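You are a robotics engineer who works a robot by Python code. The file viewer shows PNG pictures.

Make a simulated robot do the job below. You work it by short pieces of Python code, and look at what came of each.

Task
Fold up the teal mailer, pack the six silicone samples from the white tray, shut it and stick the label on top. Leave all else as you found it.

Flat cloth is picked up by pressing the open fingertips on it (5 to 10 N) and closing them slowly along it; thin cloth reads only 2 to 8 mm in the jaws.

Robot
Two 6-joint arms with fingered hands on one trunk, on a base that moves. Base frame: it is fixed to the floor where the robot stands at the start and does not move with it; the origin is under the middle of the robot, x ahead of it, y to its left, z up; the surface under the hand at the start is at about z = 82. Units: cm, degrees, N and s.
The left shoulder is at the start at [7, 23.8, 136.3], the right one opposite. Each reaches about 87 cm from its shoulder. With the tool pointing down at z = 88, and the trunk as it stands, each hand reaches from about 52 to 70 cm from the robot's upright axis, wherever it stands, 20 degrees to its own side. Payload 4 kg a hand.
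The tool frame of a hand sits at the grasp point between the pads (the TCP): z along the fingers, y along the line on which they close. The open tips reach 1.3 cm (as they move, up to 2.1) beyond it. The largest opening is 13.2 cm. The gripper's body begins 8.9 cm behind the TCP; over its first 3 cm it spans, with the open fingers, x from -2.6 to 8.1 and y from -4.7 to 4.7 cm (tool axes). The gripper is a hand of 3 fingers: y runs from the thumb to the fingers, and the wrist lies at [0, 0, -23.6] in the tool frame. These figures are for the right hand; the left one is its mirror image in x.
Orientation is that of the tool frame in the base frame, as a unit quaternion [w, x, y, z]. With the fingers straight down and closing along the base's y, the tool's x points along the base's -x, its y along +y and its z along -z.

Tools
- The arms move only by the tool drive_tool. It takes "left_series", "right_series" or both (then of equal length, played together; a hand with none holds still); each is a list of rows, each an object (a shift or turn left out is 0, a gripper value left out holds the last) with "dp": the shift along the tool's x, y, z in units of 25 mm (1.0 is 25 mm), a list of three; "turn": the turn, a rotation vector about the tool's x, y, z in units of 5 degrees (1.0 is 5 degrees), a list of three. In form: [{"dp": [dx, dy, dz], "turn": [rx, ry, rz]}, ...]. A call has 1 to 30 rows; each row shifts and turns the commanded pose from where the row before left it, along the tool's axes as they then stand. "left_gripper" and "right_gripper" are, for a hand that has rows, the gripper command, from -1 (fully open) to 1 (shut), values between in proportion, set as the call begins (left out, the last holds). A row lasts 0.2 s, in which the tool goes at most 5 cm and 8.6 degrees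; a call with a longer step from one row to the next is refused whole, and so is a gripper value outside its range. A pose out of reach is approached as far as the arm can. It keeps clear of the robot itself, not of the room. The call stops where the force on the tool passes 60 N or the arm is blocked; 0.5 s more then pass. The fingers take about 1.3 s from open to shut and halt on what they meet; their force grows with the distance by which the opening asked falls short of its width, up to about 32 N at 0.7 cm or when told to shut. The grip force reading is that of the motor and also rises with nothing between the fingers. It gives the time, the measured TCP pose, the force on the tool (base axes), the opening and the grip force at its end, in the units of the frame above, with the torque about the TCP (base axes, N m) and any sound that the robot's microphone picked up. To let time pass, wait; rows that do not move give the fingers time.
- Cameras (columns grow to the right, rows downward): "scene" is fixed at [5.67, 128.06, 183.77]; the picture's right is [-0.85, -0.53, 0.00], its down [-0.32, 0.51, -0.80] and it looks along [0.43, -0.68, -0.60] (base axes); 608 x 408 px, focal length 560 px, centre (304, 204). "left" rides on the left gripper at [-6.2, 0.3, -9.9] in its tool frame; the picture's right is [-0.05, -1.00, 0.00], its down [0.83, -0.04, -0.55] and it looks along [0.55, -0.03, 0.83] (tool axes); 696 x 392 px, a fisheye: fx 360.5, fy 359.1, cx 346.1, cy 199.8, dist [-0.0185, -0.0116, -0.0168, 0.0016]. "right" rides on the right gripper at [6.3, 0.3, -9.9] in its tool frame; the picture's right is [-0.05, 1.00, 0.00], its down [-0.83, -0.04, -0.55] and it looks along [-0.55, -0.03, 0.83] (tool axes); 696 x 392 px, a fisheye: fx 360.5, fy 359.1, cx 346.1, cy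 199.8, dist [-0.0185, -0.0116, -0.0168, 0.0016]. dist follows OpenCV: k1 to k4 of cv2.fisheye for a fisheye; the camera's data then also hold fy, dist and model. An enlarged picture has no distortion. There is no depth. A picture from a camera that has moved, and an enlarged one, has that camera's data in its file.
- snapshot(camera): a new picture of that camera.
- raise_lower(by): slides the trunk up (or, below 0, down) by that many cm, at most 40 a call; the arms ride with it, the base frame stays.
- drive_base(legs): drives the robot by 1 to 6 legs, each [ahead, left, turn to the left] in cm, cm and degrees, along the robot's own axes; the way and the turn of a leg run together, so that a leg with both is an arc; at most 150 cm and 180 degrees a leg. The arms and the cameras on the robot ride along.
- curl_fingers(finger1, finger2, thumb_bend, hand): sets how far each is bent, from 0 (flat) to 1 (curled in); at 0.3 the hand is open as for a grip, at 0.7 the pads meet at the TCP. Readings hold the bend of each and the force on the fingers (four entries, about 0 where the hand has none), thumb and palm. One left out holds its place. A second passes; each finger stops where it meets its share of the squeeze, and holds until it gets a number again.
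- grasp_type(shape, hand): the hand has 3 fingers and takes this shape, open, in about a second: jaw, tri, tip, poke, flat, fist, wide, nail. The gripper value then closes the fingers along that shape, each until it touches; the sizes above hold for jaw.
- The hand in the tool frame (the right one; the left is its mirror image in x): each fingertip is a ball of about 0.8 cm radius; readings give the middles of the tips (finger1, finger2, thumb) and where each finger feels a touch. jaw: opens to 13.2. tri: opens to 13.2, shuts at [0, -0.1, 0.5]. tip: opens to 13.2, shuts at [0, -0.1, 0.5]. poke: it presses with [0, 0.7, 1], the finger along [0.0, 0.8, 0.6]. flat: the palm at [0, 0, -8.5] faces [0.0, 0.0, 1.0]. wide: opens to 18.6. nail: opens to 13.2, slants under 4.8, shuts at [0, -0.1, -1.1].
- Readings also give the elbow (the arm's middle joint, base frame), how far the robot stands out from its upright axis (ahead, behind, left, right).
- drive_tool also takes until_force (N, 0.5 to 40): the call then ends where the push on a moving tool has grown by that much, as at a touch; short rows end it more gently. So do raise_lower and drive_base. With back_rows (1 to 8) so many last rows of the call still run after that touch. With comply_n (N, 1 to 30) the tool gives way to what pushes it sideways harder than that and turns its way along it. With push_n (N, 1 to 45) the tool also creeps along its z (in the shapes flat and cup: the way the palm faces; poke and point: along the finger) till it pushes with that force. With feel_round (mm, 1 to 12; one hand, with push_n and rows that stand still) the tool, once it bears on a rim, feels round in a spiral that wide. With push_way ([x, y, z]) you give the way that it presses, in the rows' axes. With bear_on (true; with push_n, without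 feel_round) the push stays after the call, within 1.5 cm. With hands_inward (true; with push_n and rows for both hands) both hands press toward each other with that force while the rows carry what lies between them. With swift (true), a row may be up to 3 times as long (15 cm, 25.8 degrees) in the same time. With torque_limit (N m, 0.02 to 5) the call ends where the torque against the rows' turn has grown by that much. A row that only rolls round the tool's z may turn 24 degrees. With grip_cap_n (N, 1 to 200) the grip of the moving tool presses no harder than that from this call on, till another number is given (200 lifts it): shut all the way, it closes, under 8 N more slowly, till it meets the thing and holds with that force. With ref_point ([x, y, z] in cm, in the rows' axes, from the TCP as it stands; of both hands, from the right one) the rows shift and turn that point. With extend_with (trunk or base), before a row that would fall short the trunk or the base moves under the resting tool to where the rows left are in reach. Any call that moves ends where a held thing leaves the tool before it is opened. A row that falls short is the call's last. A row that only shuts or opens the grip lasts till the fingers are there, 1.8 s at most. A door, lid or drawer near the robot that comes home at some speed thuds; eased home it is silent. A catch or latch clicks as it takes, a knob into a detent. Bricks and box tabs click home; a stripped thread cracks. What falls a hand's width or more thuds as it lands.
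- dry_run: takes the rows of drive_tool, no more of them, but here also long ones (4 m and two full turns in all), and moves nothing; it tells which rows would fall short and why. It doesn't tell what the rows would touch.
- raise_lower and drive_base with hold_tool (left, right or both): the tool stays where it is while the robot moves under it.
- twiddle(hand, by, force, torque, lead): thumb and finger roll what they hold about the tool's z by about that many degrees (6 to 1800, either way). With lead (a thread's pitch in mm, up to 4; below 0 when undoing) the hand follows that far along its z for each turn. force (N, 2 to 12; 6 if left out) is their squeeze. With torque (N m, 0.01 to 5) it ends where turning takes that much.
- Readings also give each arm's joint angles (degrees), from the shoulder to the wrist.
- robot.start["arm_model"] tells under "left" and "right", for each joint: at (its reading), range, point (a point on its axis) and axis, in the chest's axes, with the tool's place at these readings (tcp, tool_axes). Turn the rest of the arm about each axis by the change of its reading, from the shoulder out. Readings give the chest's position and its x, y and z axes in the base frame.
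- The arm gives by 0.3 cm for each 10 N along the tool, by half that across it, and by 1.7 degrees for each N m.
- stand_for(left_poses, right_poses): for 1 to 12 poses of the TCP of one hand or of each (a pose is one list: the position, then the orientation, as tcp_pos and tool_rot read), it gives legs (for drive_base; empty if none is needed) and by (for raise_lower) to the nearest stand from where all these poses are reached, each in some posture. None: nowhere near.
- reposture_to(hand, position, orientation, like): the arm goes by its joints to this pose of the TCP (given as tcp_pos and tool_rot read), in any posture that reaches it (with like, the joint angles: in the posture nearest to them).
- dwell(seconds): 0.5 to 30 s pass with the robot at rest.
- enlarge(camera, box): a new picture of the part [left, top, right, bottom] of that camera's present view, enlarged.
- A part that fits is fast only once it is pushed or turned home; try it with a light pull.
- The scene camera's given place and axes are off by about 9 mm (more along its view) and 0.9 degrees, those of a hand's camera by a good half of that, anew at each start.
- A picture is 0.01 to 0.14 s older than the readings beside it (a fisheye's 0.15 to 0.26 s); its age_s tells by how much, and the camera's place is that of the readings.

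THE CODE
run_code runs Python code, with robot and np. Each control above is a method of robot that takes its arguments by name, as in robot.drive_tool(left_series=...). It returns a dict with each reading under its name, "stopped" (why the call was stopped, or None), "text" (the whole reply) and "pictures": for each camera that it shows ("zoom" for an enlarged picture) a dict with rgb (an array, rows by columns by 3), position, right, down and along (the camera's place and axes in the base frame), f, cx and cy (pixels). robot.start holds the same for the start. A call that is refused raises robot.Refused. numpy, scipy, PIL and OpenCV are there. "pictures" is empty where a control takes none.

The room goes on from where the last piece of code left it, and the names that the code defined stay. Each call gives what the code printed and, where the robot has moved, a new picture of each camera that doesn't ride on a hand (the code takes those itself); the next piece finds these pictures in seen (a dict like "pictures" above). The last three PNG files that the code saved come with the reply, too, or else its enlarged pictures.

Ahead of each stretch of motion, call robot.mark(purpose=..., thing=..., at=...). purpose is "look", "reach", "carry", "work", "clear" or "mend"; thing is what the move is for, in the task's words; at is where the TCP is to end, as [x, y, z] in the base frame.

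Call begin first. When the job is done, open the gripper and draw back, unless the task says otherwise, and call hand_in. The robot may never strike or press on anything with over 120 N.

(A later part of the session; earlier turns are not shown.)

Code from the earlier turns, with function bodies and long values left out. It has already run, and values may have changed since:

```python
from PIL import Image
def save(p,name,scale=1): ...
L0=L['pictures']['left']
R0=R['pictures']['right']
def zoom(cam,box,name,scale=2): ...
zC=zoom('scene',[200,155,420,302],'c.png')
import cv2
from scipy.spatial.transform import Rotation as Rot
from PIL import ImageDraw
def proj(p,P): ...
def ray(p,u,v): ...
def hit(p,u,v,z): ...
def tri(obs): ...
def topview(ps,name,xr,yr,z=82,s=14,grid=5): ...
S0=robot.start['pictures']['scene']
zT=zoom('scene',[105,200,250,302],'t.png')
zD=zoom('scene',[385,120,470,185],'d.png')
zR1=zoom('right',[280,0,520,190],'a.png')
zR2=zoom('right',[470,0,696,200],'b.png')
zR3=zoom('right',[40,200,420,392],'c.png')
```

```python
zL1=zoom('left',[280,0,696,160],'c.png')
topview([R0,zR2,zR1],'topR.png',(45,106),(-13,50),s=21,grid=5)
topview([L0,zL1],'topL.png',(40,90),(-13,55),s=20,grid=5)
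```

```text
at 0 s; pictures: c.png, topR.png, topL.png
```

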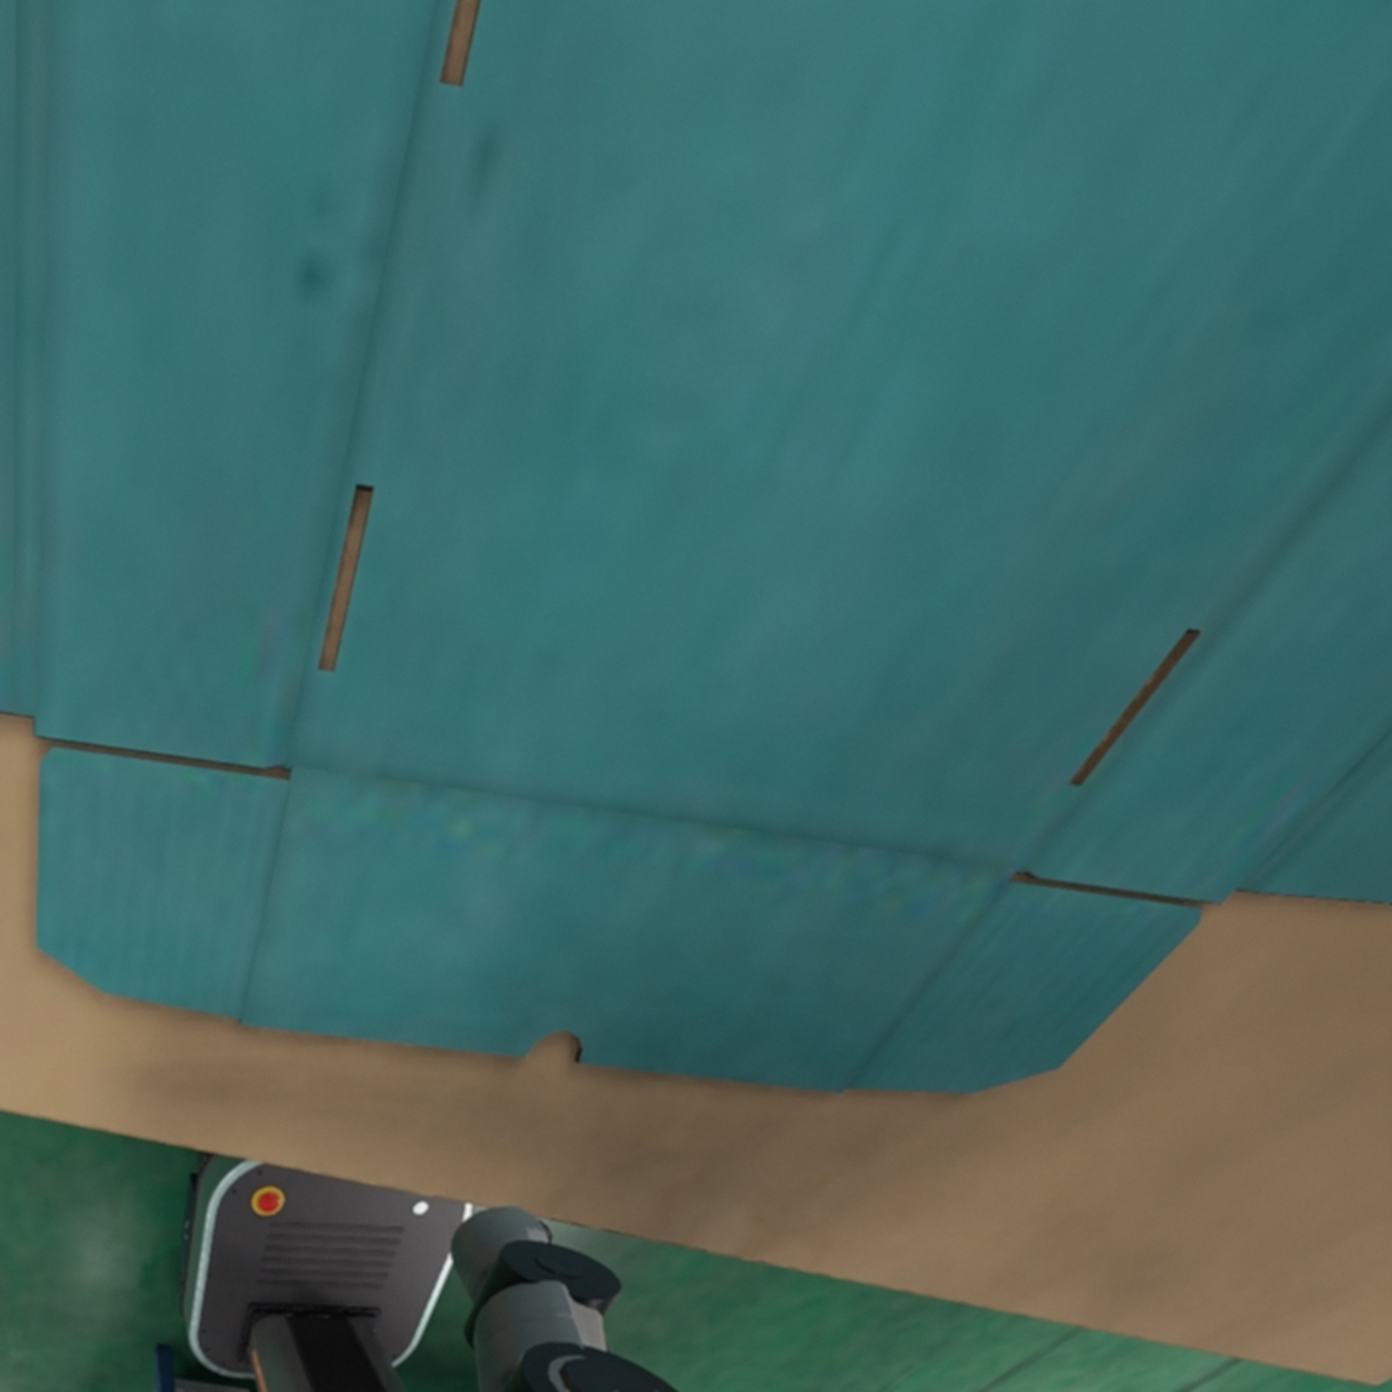

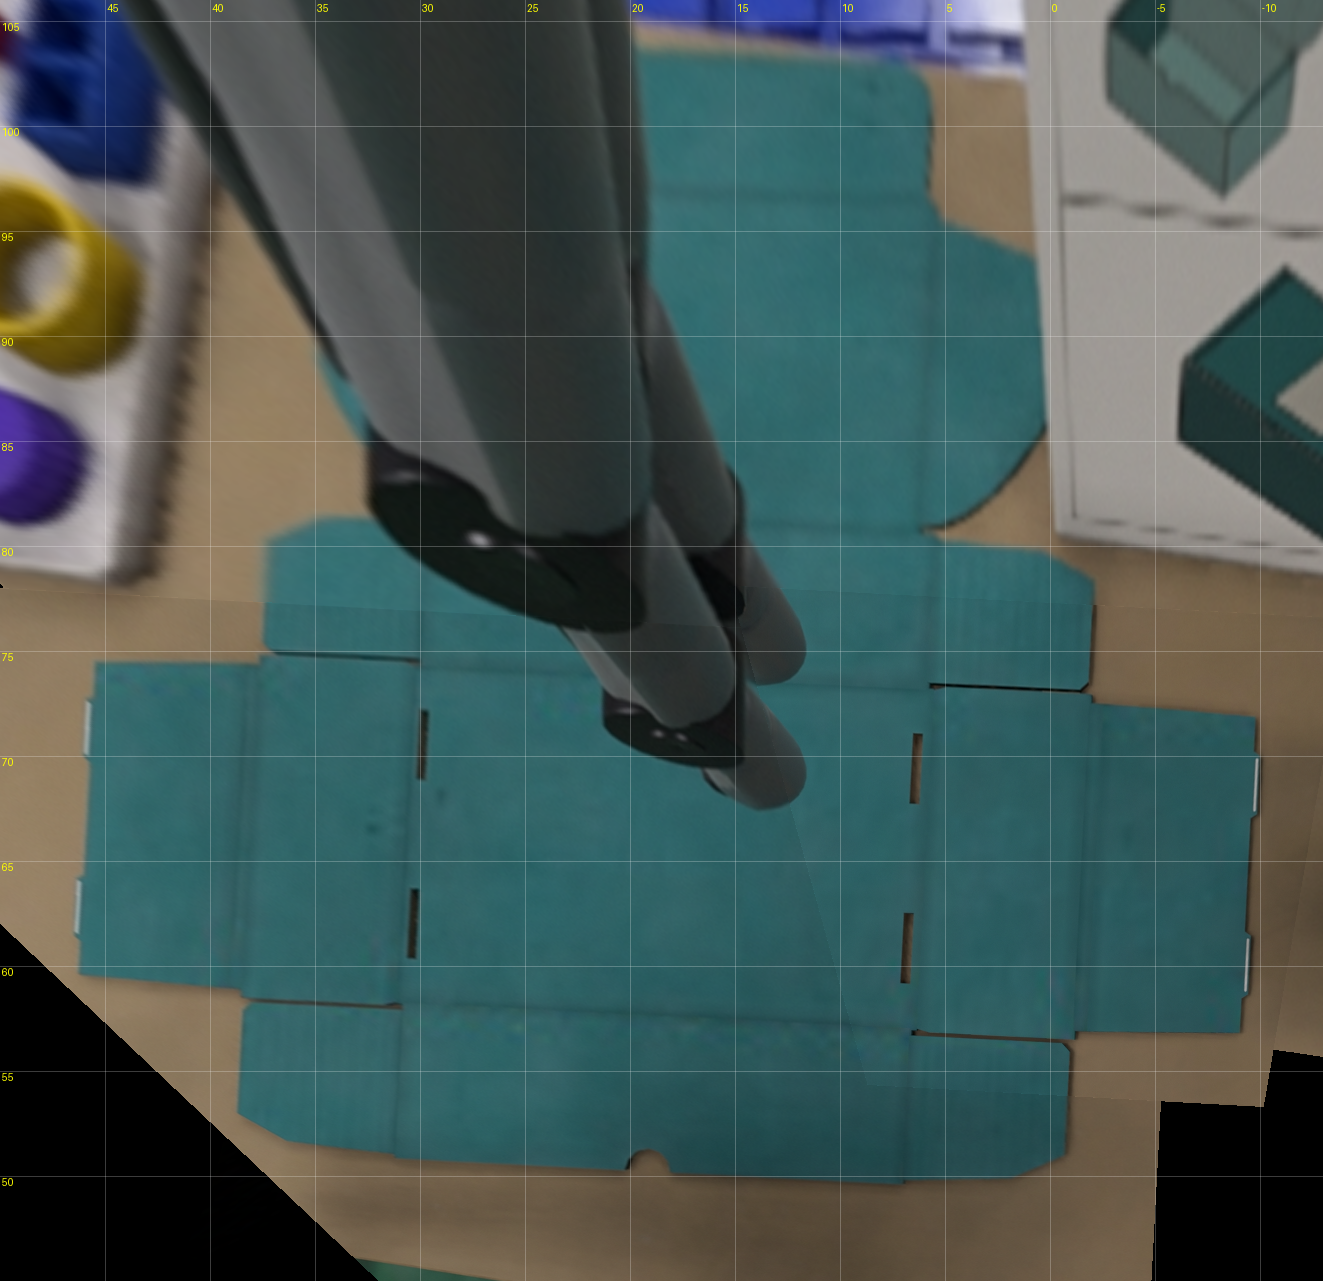

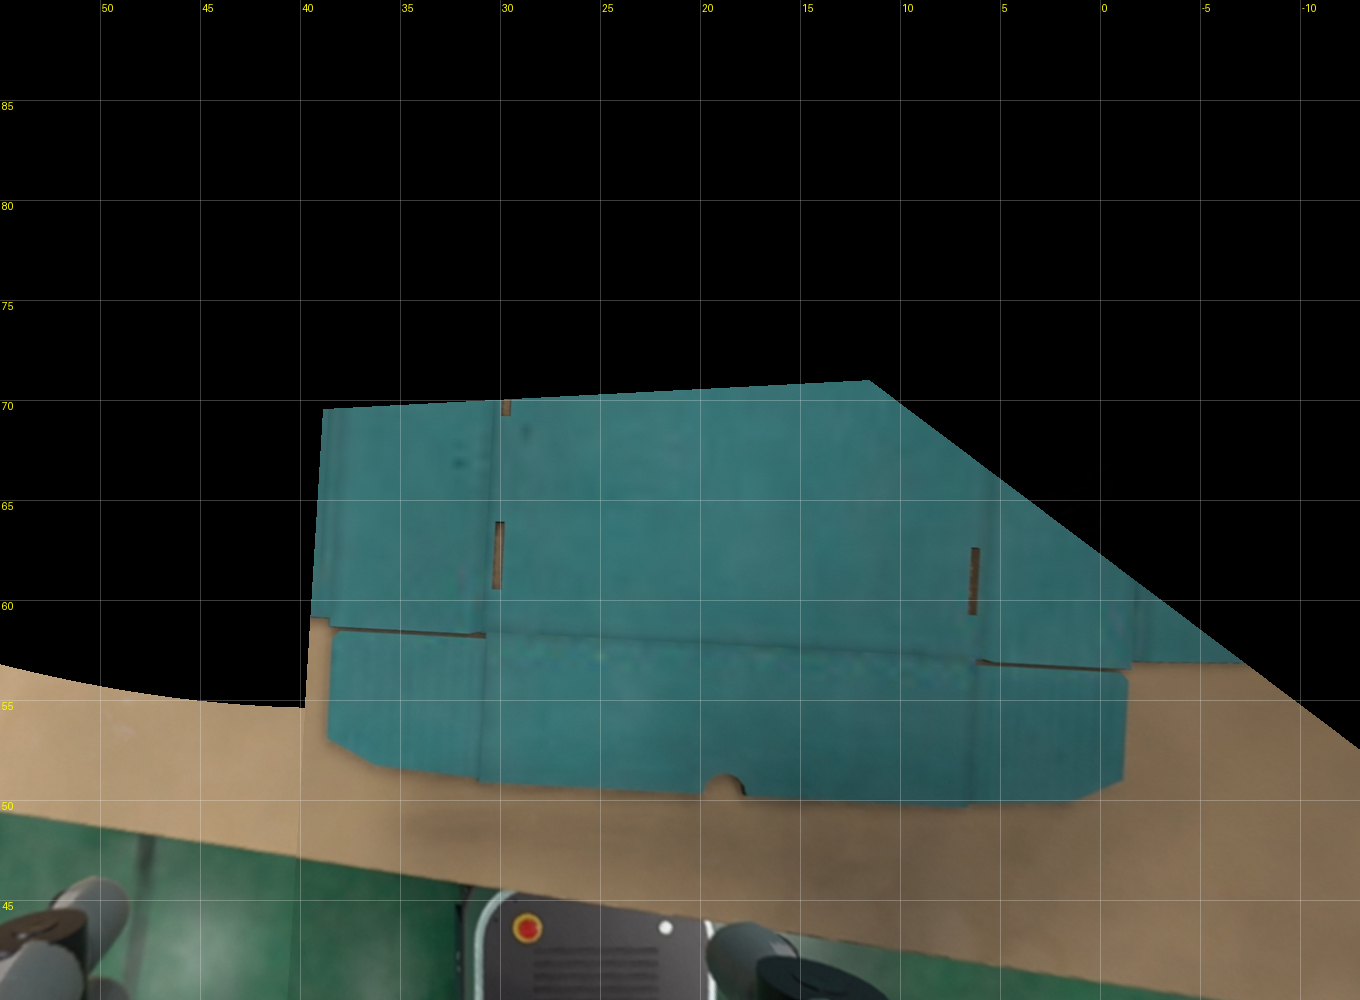

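```python
zE1=zoom('scene',[245,245,325,299],'a.png')
zE2=zoom('scene',[320,205,420,290],'b.png')
zE3=zoom('scene',[208,160,308,235],'c.png')
```

```text
at 0 s; pictures: a.png, b.png, c.png
```

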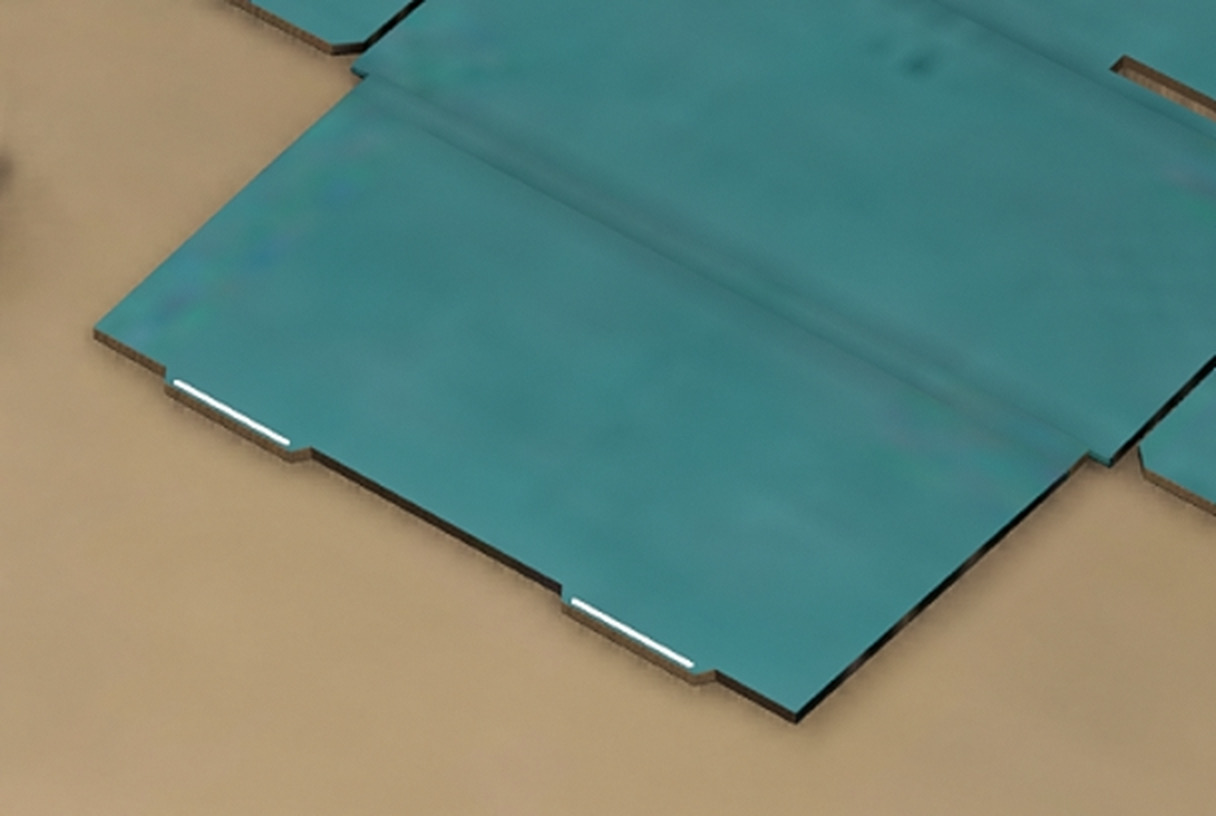

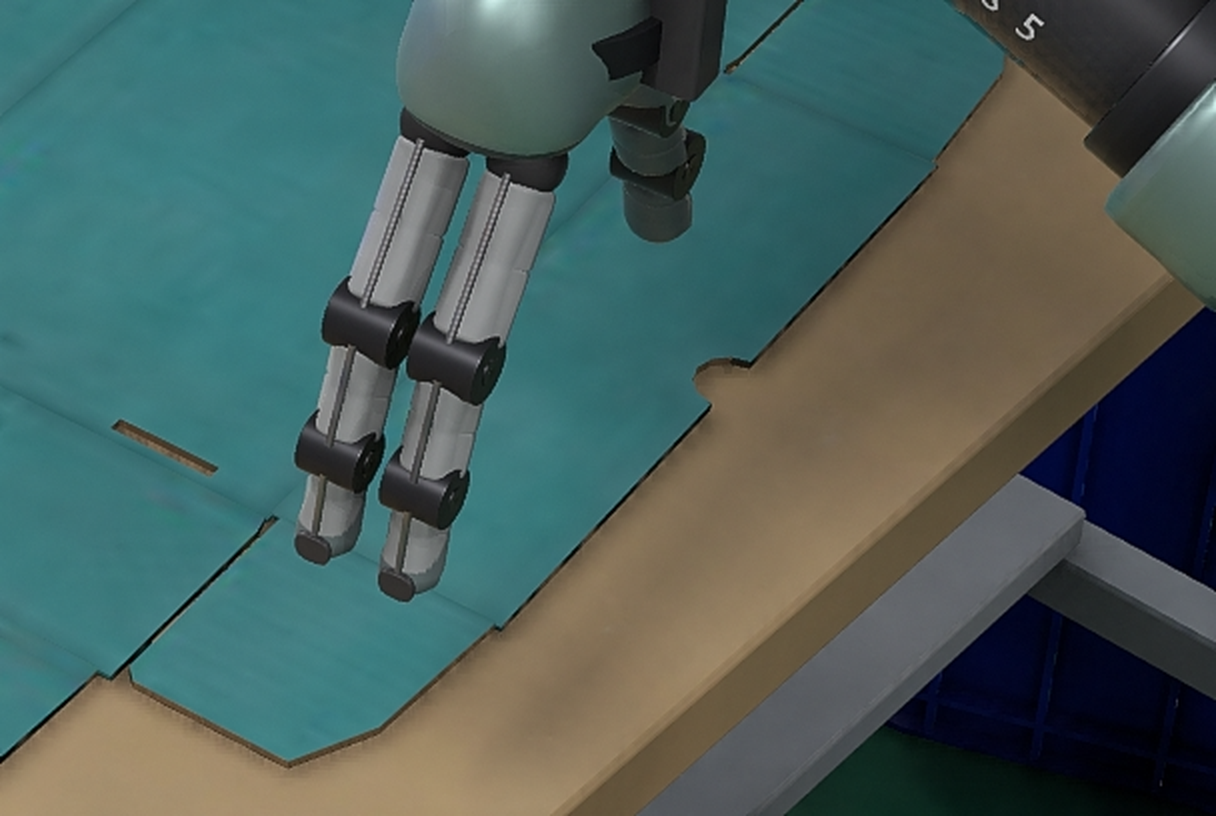

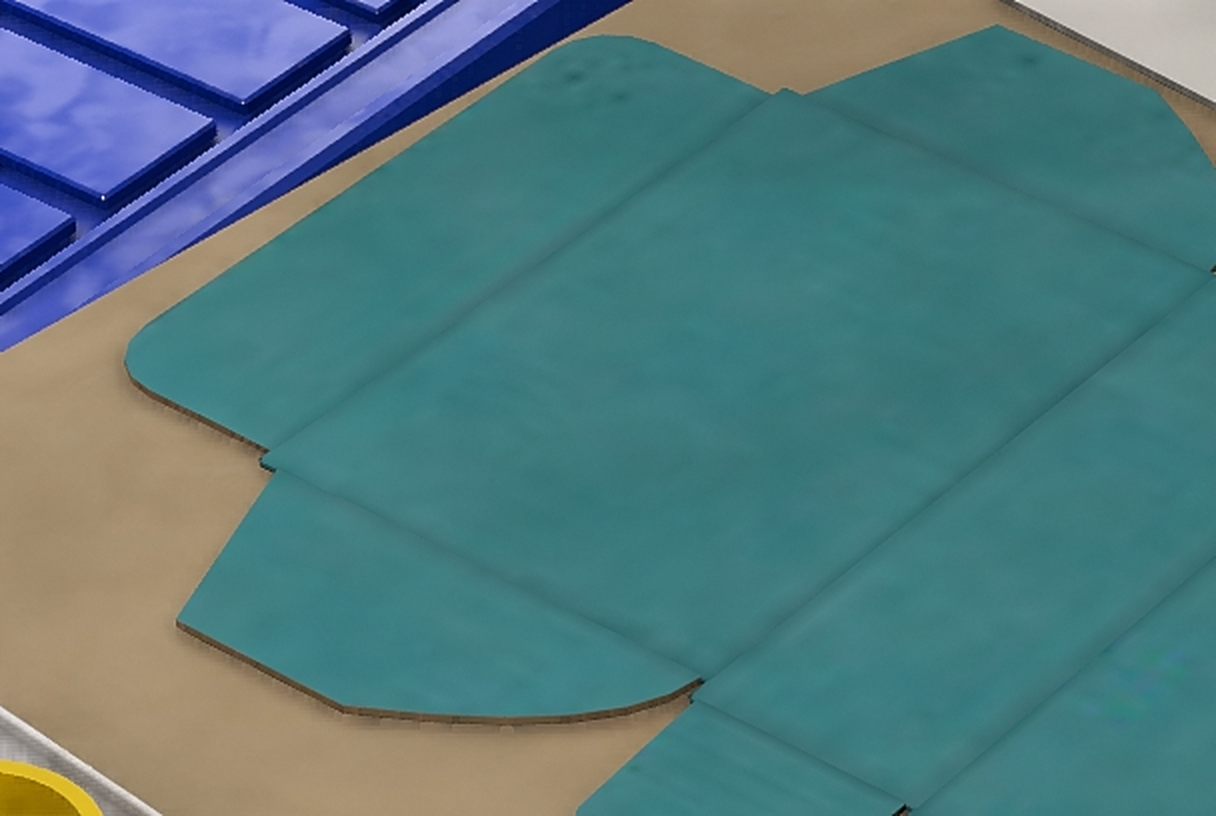

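```python
import time
zH1=zoom('scene',[315,205,415,272],'a.png')
zH2=zoom('right',[80,150,240,330],'b.png',1.5)
zH3=zoom('right',[490,110,660,280],'c.png',1.5)
print(robot.start['text'])
print([m for m in dir(robot) if not m.startswith('_')])
```

```text
time: 0.0
left_tcp_pos: [49.08, 35.51, 95.6]
left_tool_rot: [0.0, 0.0, 1.0, -0.001]
left_wrist_force: [0.1, 1.3, -0.4]
left_torque: [0.0, 0.0, -0.04]
left_gripper_width: 13.17
left_grasp_force: 0.1
left_shape: jaw
left_bend: [0.3, 0.3, 0.3]
left_finger forces: [0.0, 0.1, 0.0, 0.0, 0.0, 0.0]
left_fingertips: [[-1.14, 7.38, 0.46], [1.17, 7.38, 0.53], [0.03, -7.4, 0.41]]
left_joint angles: [17.8, 22.0, 0.0, 97.2, 23.1, -114.4, 92.9]
left_elbow: [18.82, 35.71, 108.91]
right_tcp_pos: [61.88, -5.71, 101.23]
right_tool_rot: [0.0, 0.001, 1.0, -0.001]
right_wrist_force: [1.1, -0.3, 0.2]
right_torque: [0.02, 0.01, 0.0]
right_gripper_width: 13.19
right_grasp_force: 0.1
right_shape: jaw
right_bend: [0.3, 0.3, 0.3]
right_finger forces: [0.0, 0.0, 0.1, 0.0, 0.1, 0.0]
right_fingertips: [[1.16, 7.39, 0.46], [-1.23, 7.35, 0.5], [0.04, -7.52, 0.42]]
right_joint angles: [47.8, -20.6, 0.0, 58.5, -14.5, -107.5, -78.8]
right_elbow: [31.5, -12.41, 118.33]
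trunk travel left (down, up): [-80.8, 13.2]
robot x, y, heading: [0.1, 0.38, 0.1]
stands out: [66.2, 23.5, 43.8, 30.7]
chest position: [0.33, 0.02, 136.18]
chest axes: [[1.0, 0.0, -0.003], [0.0, 1.0, -0.001], [0.003, 0.001, 1.0]]
['Refused', 'start']
at 0 s; pictures: a.png, b.png, c.png
```

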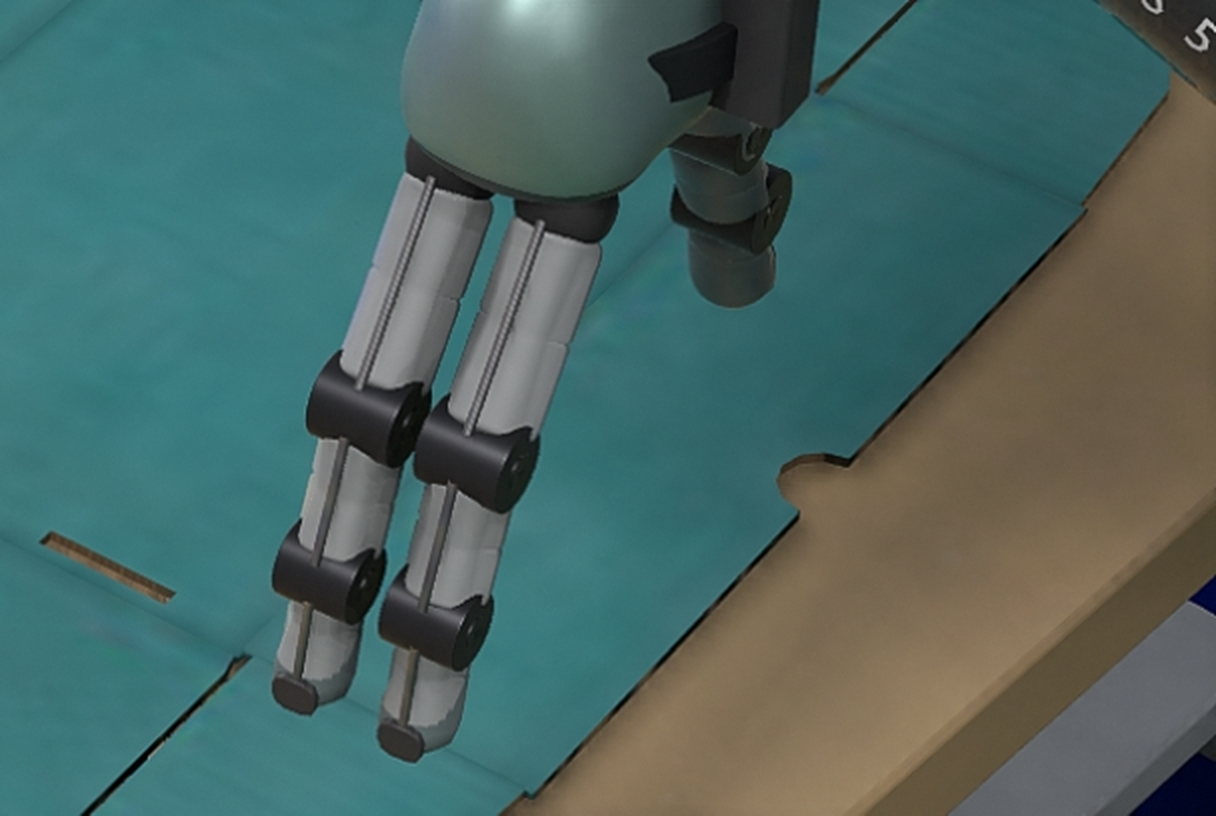

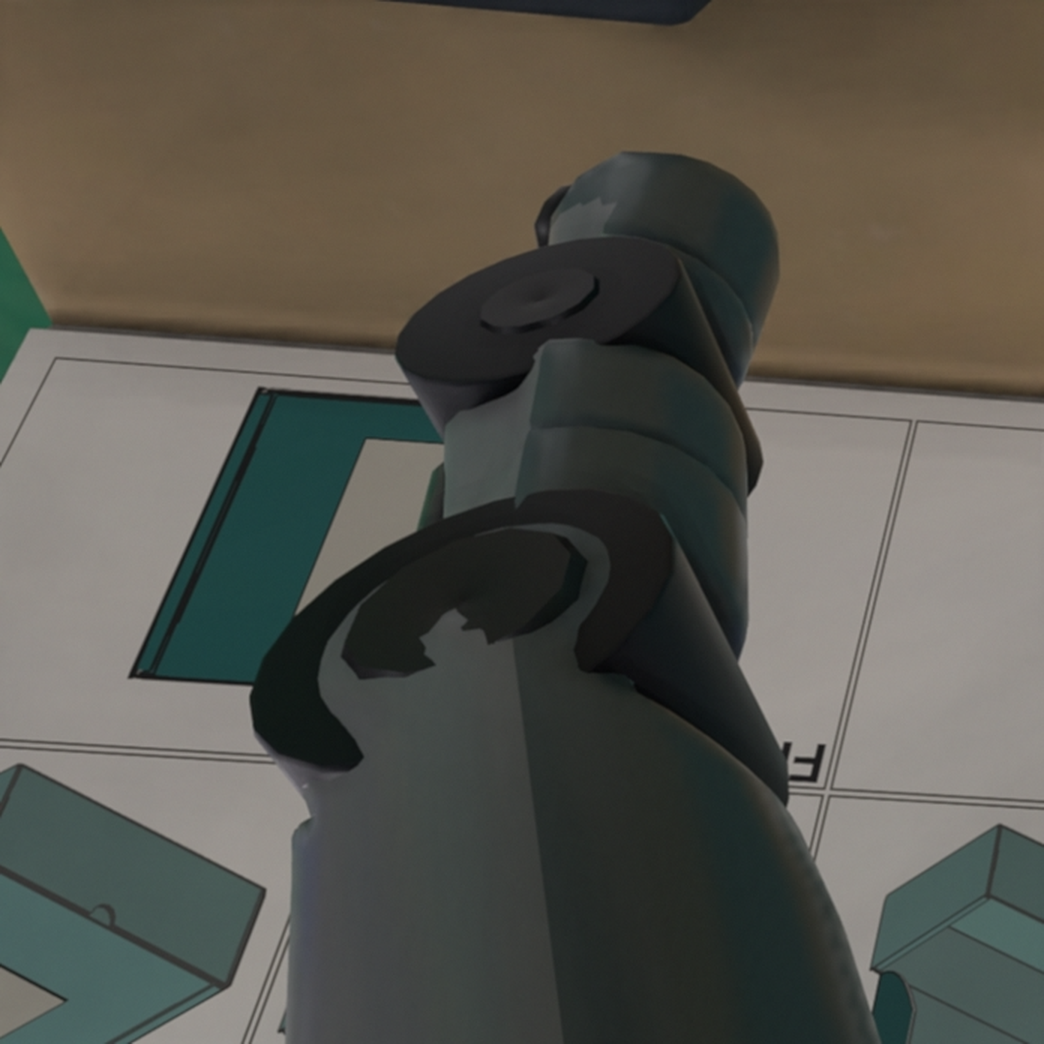

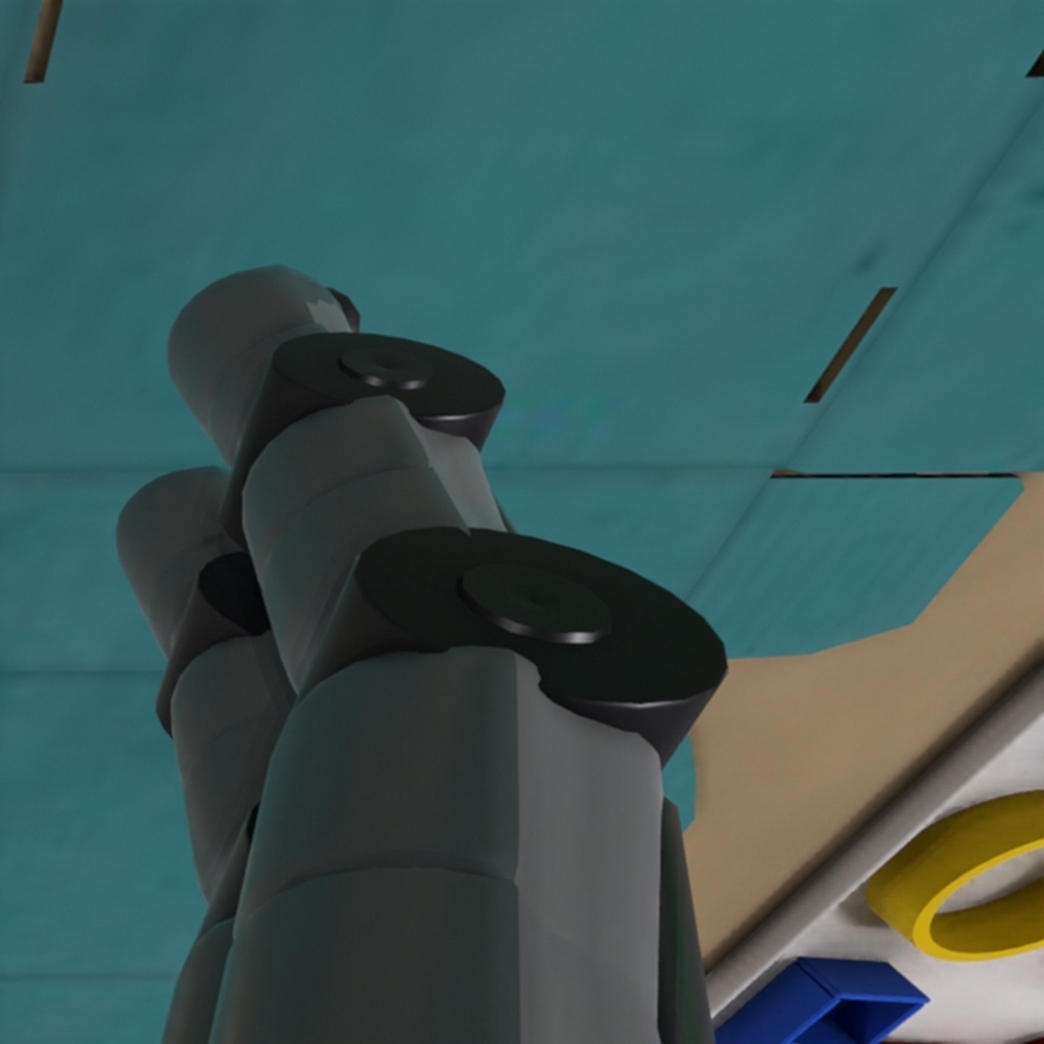

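```python
from scipy.optimize import least_squares
def q2R(q): return Rot.from_quat([q[1],q[2],q[3],q[0]]).as_matrix()
def R2q(R):
    x,y,z,w=Rot.from_matrix(R).as_quat(); return [w,x,y,z]
st=robot.start
def corr(p,c):
    # c: dpos(3), rotvec(3) in the camera's own axes
    Rc=np.stack([p['right'],p['down'],p['along']],1)
    q=dict(p); q['position']=p['position']+Rc@c[:3]
    R2=Rc@Rot.from_rotvec(np.radians(c[3:])).as_matrix()
    q['right'],q['down'],q['along']=R2.T
    return q
cams={'E1':(zE1,0),'E2':(zE2,0),'C':(zC,0),'D':(zD,0),'H1':(zH1,0),'R1':(zR1,2),'R2':(zR2,2),'R3':(zR3,2),'L1':(zL1,1)}
pts=[dict(E1=(797,711),R2=(1355,994)),dict(E1=(95,329),R2=(1020,1334)),dict(E1=(1109,460),R2=(1168,973),L1=(35,736)),
dict(E2=(289,761),R2=(1333,774),L1=(37,947)),dict(E2=(380,729),R2=(1300,724),L1=(105,991)),dict(E2=(499,627),R2=(1153,701),L1=(240,1023)),
dict(E2=(936,166),R2=(381,706),L1=(846,1091)),dict(E2=(710,405),R2=(803,702),L1=(523,1056)),dict(E2=(752,361),R2=(734,703),L1=(580,1061)),
dict(E2=(217,468),R2=(904,1042),L1=(334,671)),dict(E2=(120,420),R2=(844,1130),L1=(373,487)),
dict(R2=(320,1046),L1=(1071,784),R1=(1195,411)),dict(R2=(290,1133),L1=(1201,631),R1=(1111,642)),dict(R2=(135,781),L1=(1058,1068)),
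dict(D=(391,321),R3=(678,85)),dict(D=(554,210),R3=(392,59)),dict(C=(692,112),R3=(1345,405)),dict(C=(742,112),R3=(1309,367))]
def tipw(s,h,i): return np.array(s[h+'_tcp_pos'])+q2R(s[h+'_tool_rot'])@np.array(s[h+'_fingertips'][i])
known=[(zH1,0,(318/2,668/2),tipw(st,'left',0)),(zH1,0,(425/2,717/2),tipw(st,'left',1)),(zH1,0,(732/2,268/2),tipw(st,'left',2)),
(zH2,2,(665/1.5,255/1.5),tipw(st,'right',2)),(zH3,2,(255/1.5,350/1.5),tipw(st,'right',0)),(zH3,2,(200/1.5,540/1.5),tipw(st,'right',1))]
X0=np.array([tri([(cams[k][0],u/2,v/2) for k,(u,v) in d.items()])[0] for d in pts])
def resid(x):
    C=x[:18].reshape(3,6); X=x[18:].reshape(-1,3); r=[]
    for d,P in zip(pts,X):
        for k,(u,v) in d.items():
            p,ci=cams[k]; r+=list((proj(corr(p,C[ci]),P)-np.array([u,v])/2)/1.0)
    for p,ci,uv,P in known:
        r+=list((proj(corr(p,C[ci]),P)-np.array(uv))/(2.5 if ci==0 else 12))
    r+=list(C[0]/np.array([.5,.5,.9,.5,.5,.5]))+list(C[1]/0.3)+list(C[2]/0.3)
    r+=list((X[:14,2]-X[:14,2].mean())/0.05)
    return np.array(r)
sol=least_squares(resid,np.r_[np.zeros(18),X0.ravel()])
CC=sol.x[:18].reshape(3,6); np.set_printoptions(precision=2,suppress=True,linewidth=150)
print(CC); print(sol.x[18:].reshape(-1,3)); print(np.abs(sol.fun).max(), np.sqrt((sol.fun**2).mean()))
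print(sol.fun)
```

```text
[[ 0.08 -0.29  1.17 -0.37 -0.44 -0.99]
 [-0.32  0.1  -0.07 -0.06  0.    0.11]
 [-0.31  0.03 -0.4  -0.17 -0.    0.33]]
[[ 59.77  46.57  82.18]
 [ 74.74  45.83  82.19]
 [ 58.63  38.8   82.15]
 [ 53.06  38.92  82.19]
 [ 51.71  36.54  82.18]
 [ 50.91  31.42  82.17]
 [ 49.57   6.89  82.18]
 [ 50.27  20.29  82.18]
 [ 50.15  18.02  82.22]
 [ 60.45  30.29  82.2 ]
 [ 63.79  30.11  82.2 ]
 [ 59.17   6.98  82.22]
 [ 62.5    6.37  82.17]
 [ 50.86  -0.84  82.17]
 [ 61.47 -20.85  89.62]
 [ 60.32 -28.45  89.55]
 [ 80.62  -0.51  82.4 ]
 [ 78.29  -2.26  82.29]]
1.9812219374281994 0.44849257683953364
[-0.04 -0.08  0.06 -0.09  0.04  0.11 -0.1   0.18  0.03 -0.09  0.68 -0.01  0.47 -0.38  0.01  0.24  0.06 -0.09  0.29 -0.32 -0.44 -0.48 -0.31 -0.41
 -0.46  0.46  0.42 -0.1   0.34  0.39  0.03 -0.16  0.47 -0.7   0.16  0.69 -0.68  0.44  0.29  0.24  0.27  0.36  0.31  0.07 -0.56  0.46 -0.5   0.03
  0.01  0.83  0.4   0.18 -0.27  0.06 -0.3  -0.23 -0.49 -0.05 -0.27  0.12  0.01  0.37  0.06 -0.22 -0.49 -0.75 -0.29 -0.19 -0.73  0.21  0.24 -0.46
  0.36 -0.58  0.26  0.25  0.27  0.61 -0.19 -0.04 -0.09 -0.17 -0.3   0.06 -0.17 -0.16  0.2   0.28 -0.01  0.29  0.28  0.34  0.    0.36 -0.1  -0.32
 -0.22 -0.17  0.69  0.34 -0.29 -0.07  0.71  0.07 -0.19  0.4   0.17 -0.57  1.3  -0.73 -0.88 -1.98 -1.07  0.35 -0.23 -0.2   0.    0.36 -1.04  0.09
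 -1.33 -0.58 -0.    1.1  -0.15  0.14 -0.78  0.11 -0.05 -0.37 -0.04 -0.12  0.58  0.32  0.33  0.68 -0.33 -0.33]
at 0 s; pictures: none, as the robot has not moved
```

```python
CI={'scene':0,'left':1,'right':2}
def zoom(cam,box,name=None,scale=2):
    z=robot.enlarge(camera=cam,box=[int(round(b)) for b in box]); p=corr(z['pictures']['zoom'],CC[CI[cam]])
    if name: save(p,name,scale)
    return p
def snap(cam,name=None,scale=2):
    p=corr(robot.snapshot(camera=cam)['pictures'][cam],CC[CI[cam]])
    if name: save(p,name,scale)
    return p
def Rz(a): return Rot.from_euler('z',a,degrees=True).as_matrix()
def Rx(a): return Rot.from_euler('x',a,degrees=True).as_matrix()
def Ry(a): return Rot.from_euler('y',a,degrees=True).as_matrix()
def planeview(ps,name,O,A,B,ar,br,s=20,grid=2):
    # picture up = A, picture left = B
    if isinstance(ps,dict): ps=[ps]
    a=np.arange(ar[1],ar[0],-1/s); b=np.arange(br[1],br[0],-1/s)
    Bb,Aa=np.meshgrid(b,a); P=np.asarray(O)+Aa[...,None]*np.asarray(A)+Bb[...,None]*np.asarray(B)
    out=np.zeros(Aa.shape+(3,),np.uint8)
    for p in ps:
        uv=proj(p,P).astype(np.float32)
        im=cv2.remap(p['rgb'],uv[...,0]-0.5,uv[...,1]-0.5,cv2.INTER_CUBIC)
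        h,w=p['rgb'].shape[:2]
        m=(uv[...,0]>1)&(uv[...,0]<w-1)&(uv[...,1]>1)&(uv[...,1]<h-1)
        out[m]=im[m]
    im=Image.fromarray(out); d=ImageDraw.Draw(im,'RGBA')
    if grid:
        for x in np.arange(np.ceil(ar[0]/grid)*grid,ar[1],grid):
            r=(ar[1]-x)*s; d.line([0,r,im.width,r],fill=(255,255,255,45)); d.text((2,r),f'{x:g}',fill=(255,255,0,255))
        for y in np.arange(np.ceil(br[0]/grid)*grid,br[1],grid):
            c=(br[1]-y)*s; d.line([c,0,c,im.height],fill=(255,255,255,45)); d.text((c+2,2),f'{y:g}',fill=(255,255,0,255))
    im.save(name); return out
X=sol.x[18:].reshape(-1,3)
d=X[5]-X[6]; yaw=np.degrees(np.arctan2(-d[0],d[1])); print(yaw,np.linalg.norm(d))
mid=(X[5]+X[6])/2
Rb=Rz(yaw); Ob=mid+Rb@[15.5,0,0]; Ob[2]=82.0; print(Ob)
print((X-Ob)@Rb)
cS=lambda p:corr(p,CC[0]); cR=lambda p:corr(p,CC[2])
planeview([cS(S0),cS(zC),cS(zE3),cS(zE1),cS(zE2)],'a.png',Ob+[0,0,.2],Rb[:,0],Rb[:,1],(-18,41),(-30,30),s=22)
planeview([cR(zR3),cR(zR2),cR(zR1)],'b.png',Ob+[0,0,.2],Rb[:,0],Rb[:,1],(-18,18),(-30,30),s=24)
```

```text
-3.1289544870250405 24.562392538241074
[65.72 18.31 82.  ]
[[ -7.48  27.9    0.18]
 [  7.5   27.98   0.19]
 [ -8.2   20.08   0.15]
 [-13.77  19.89   0.19]
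 [-14.98  17.44   0.18]
 [-15.5   12.28   0.17]
 [-15.5  -12.28   0.18]
 [-15.53   1.13   0.18]
 [-15.53  -1.14   0.22]
 [ -5.92  11.67   0.2 ]
 [ -2.57  11.68   0.2 ]
 [ -5.92 -11.67   0.22]
 [ -2.56 -12.1    0.17]
 [-13.8  -19.93   0.17]
 [ -2.1  -39.33   7.62]
 [ -2.84 -46.98   7.55]
 [ 15.9  -17.98   0.4 ]
 [ 13.67 -19.85   0.29]]
at 0 s; pictures: a.png, b.png
```

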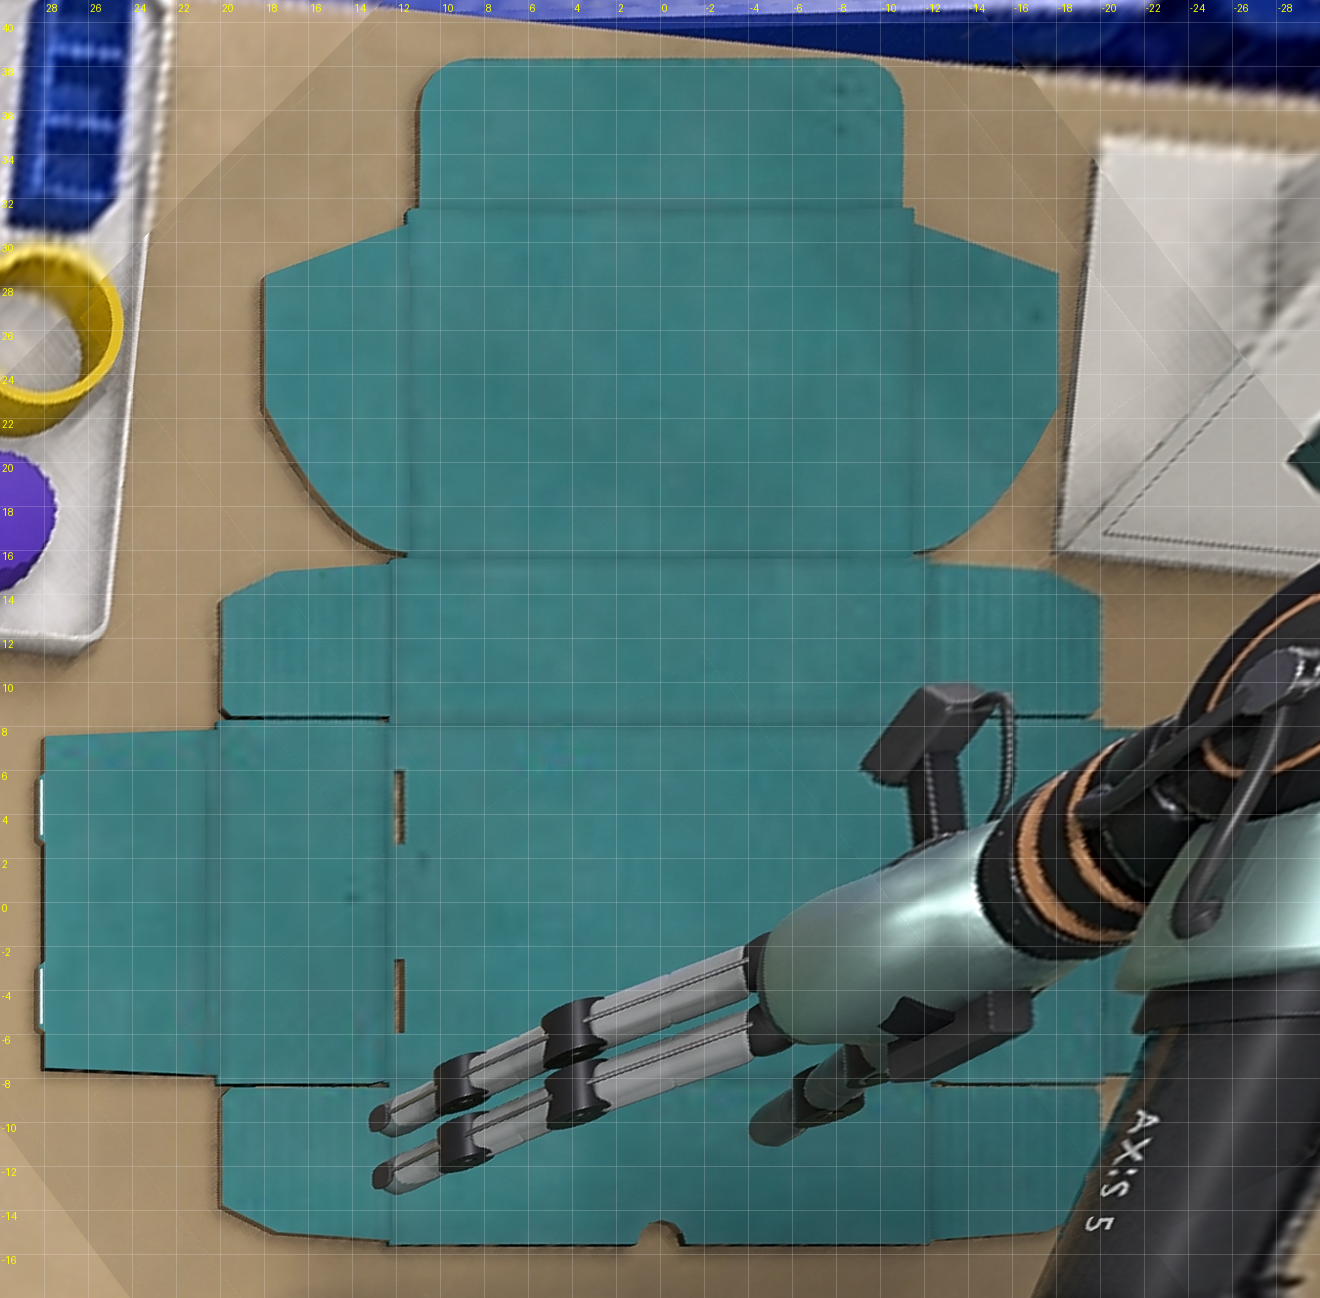

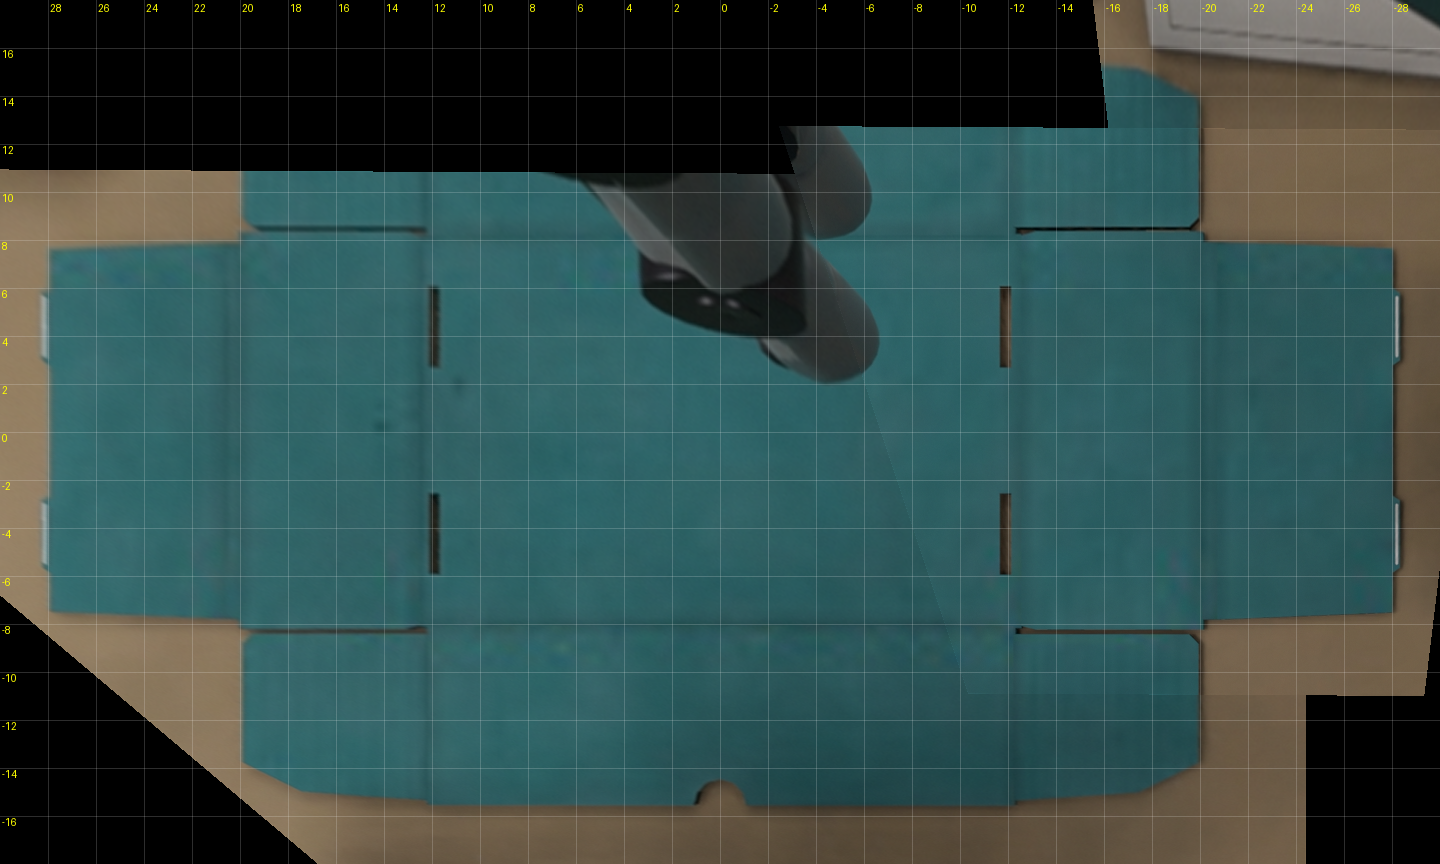

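```python
zF1=zoom('scene',[330,220,608,408],'a.png')
zF2=zoom('scene',[0,190,300,408],'b.png')
zF3=zoom('left',[340,90,580,330],'c.png',1.5)
```

```text
at 0 s; pictures: a.png, b.png, c.png
```

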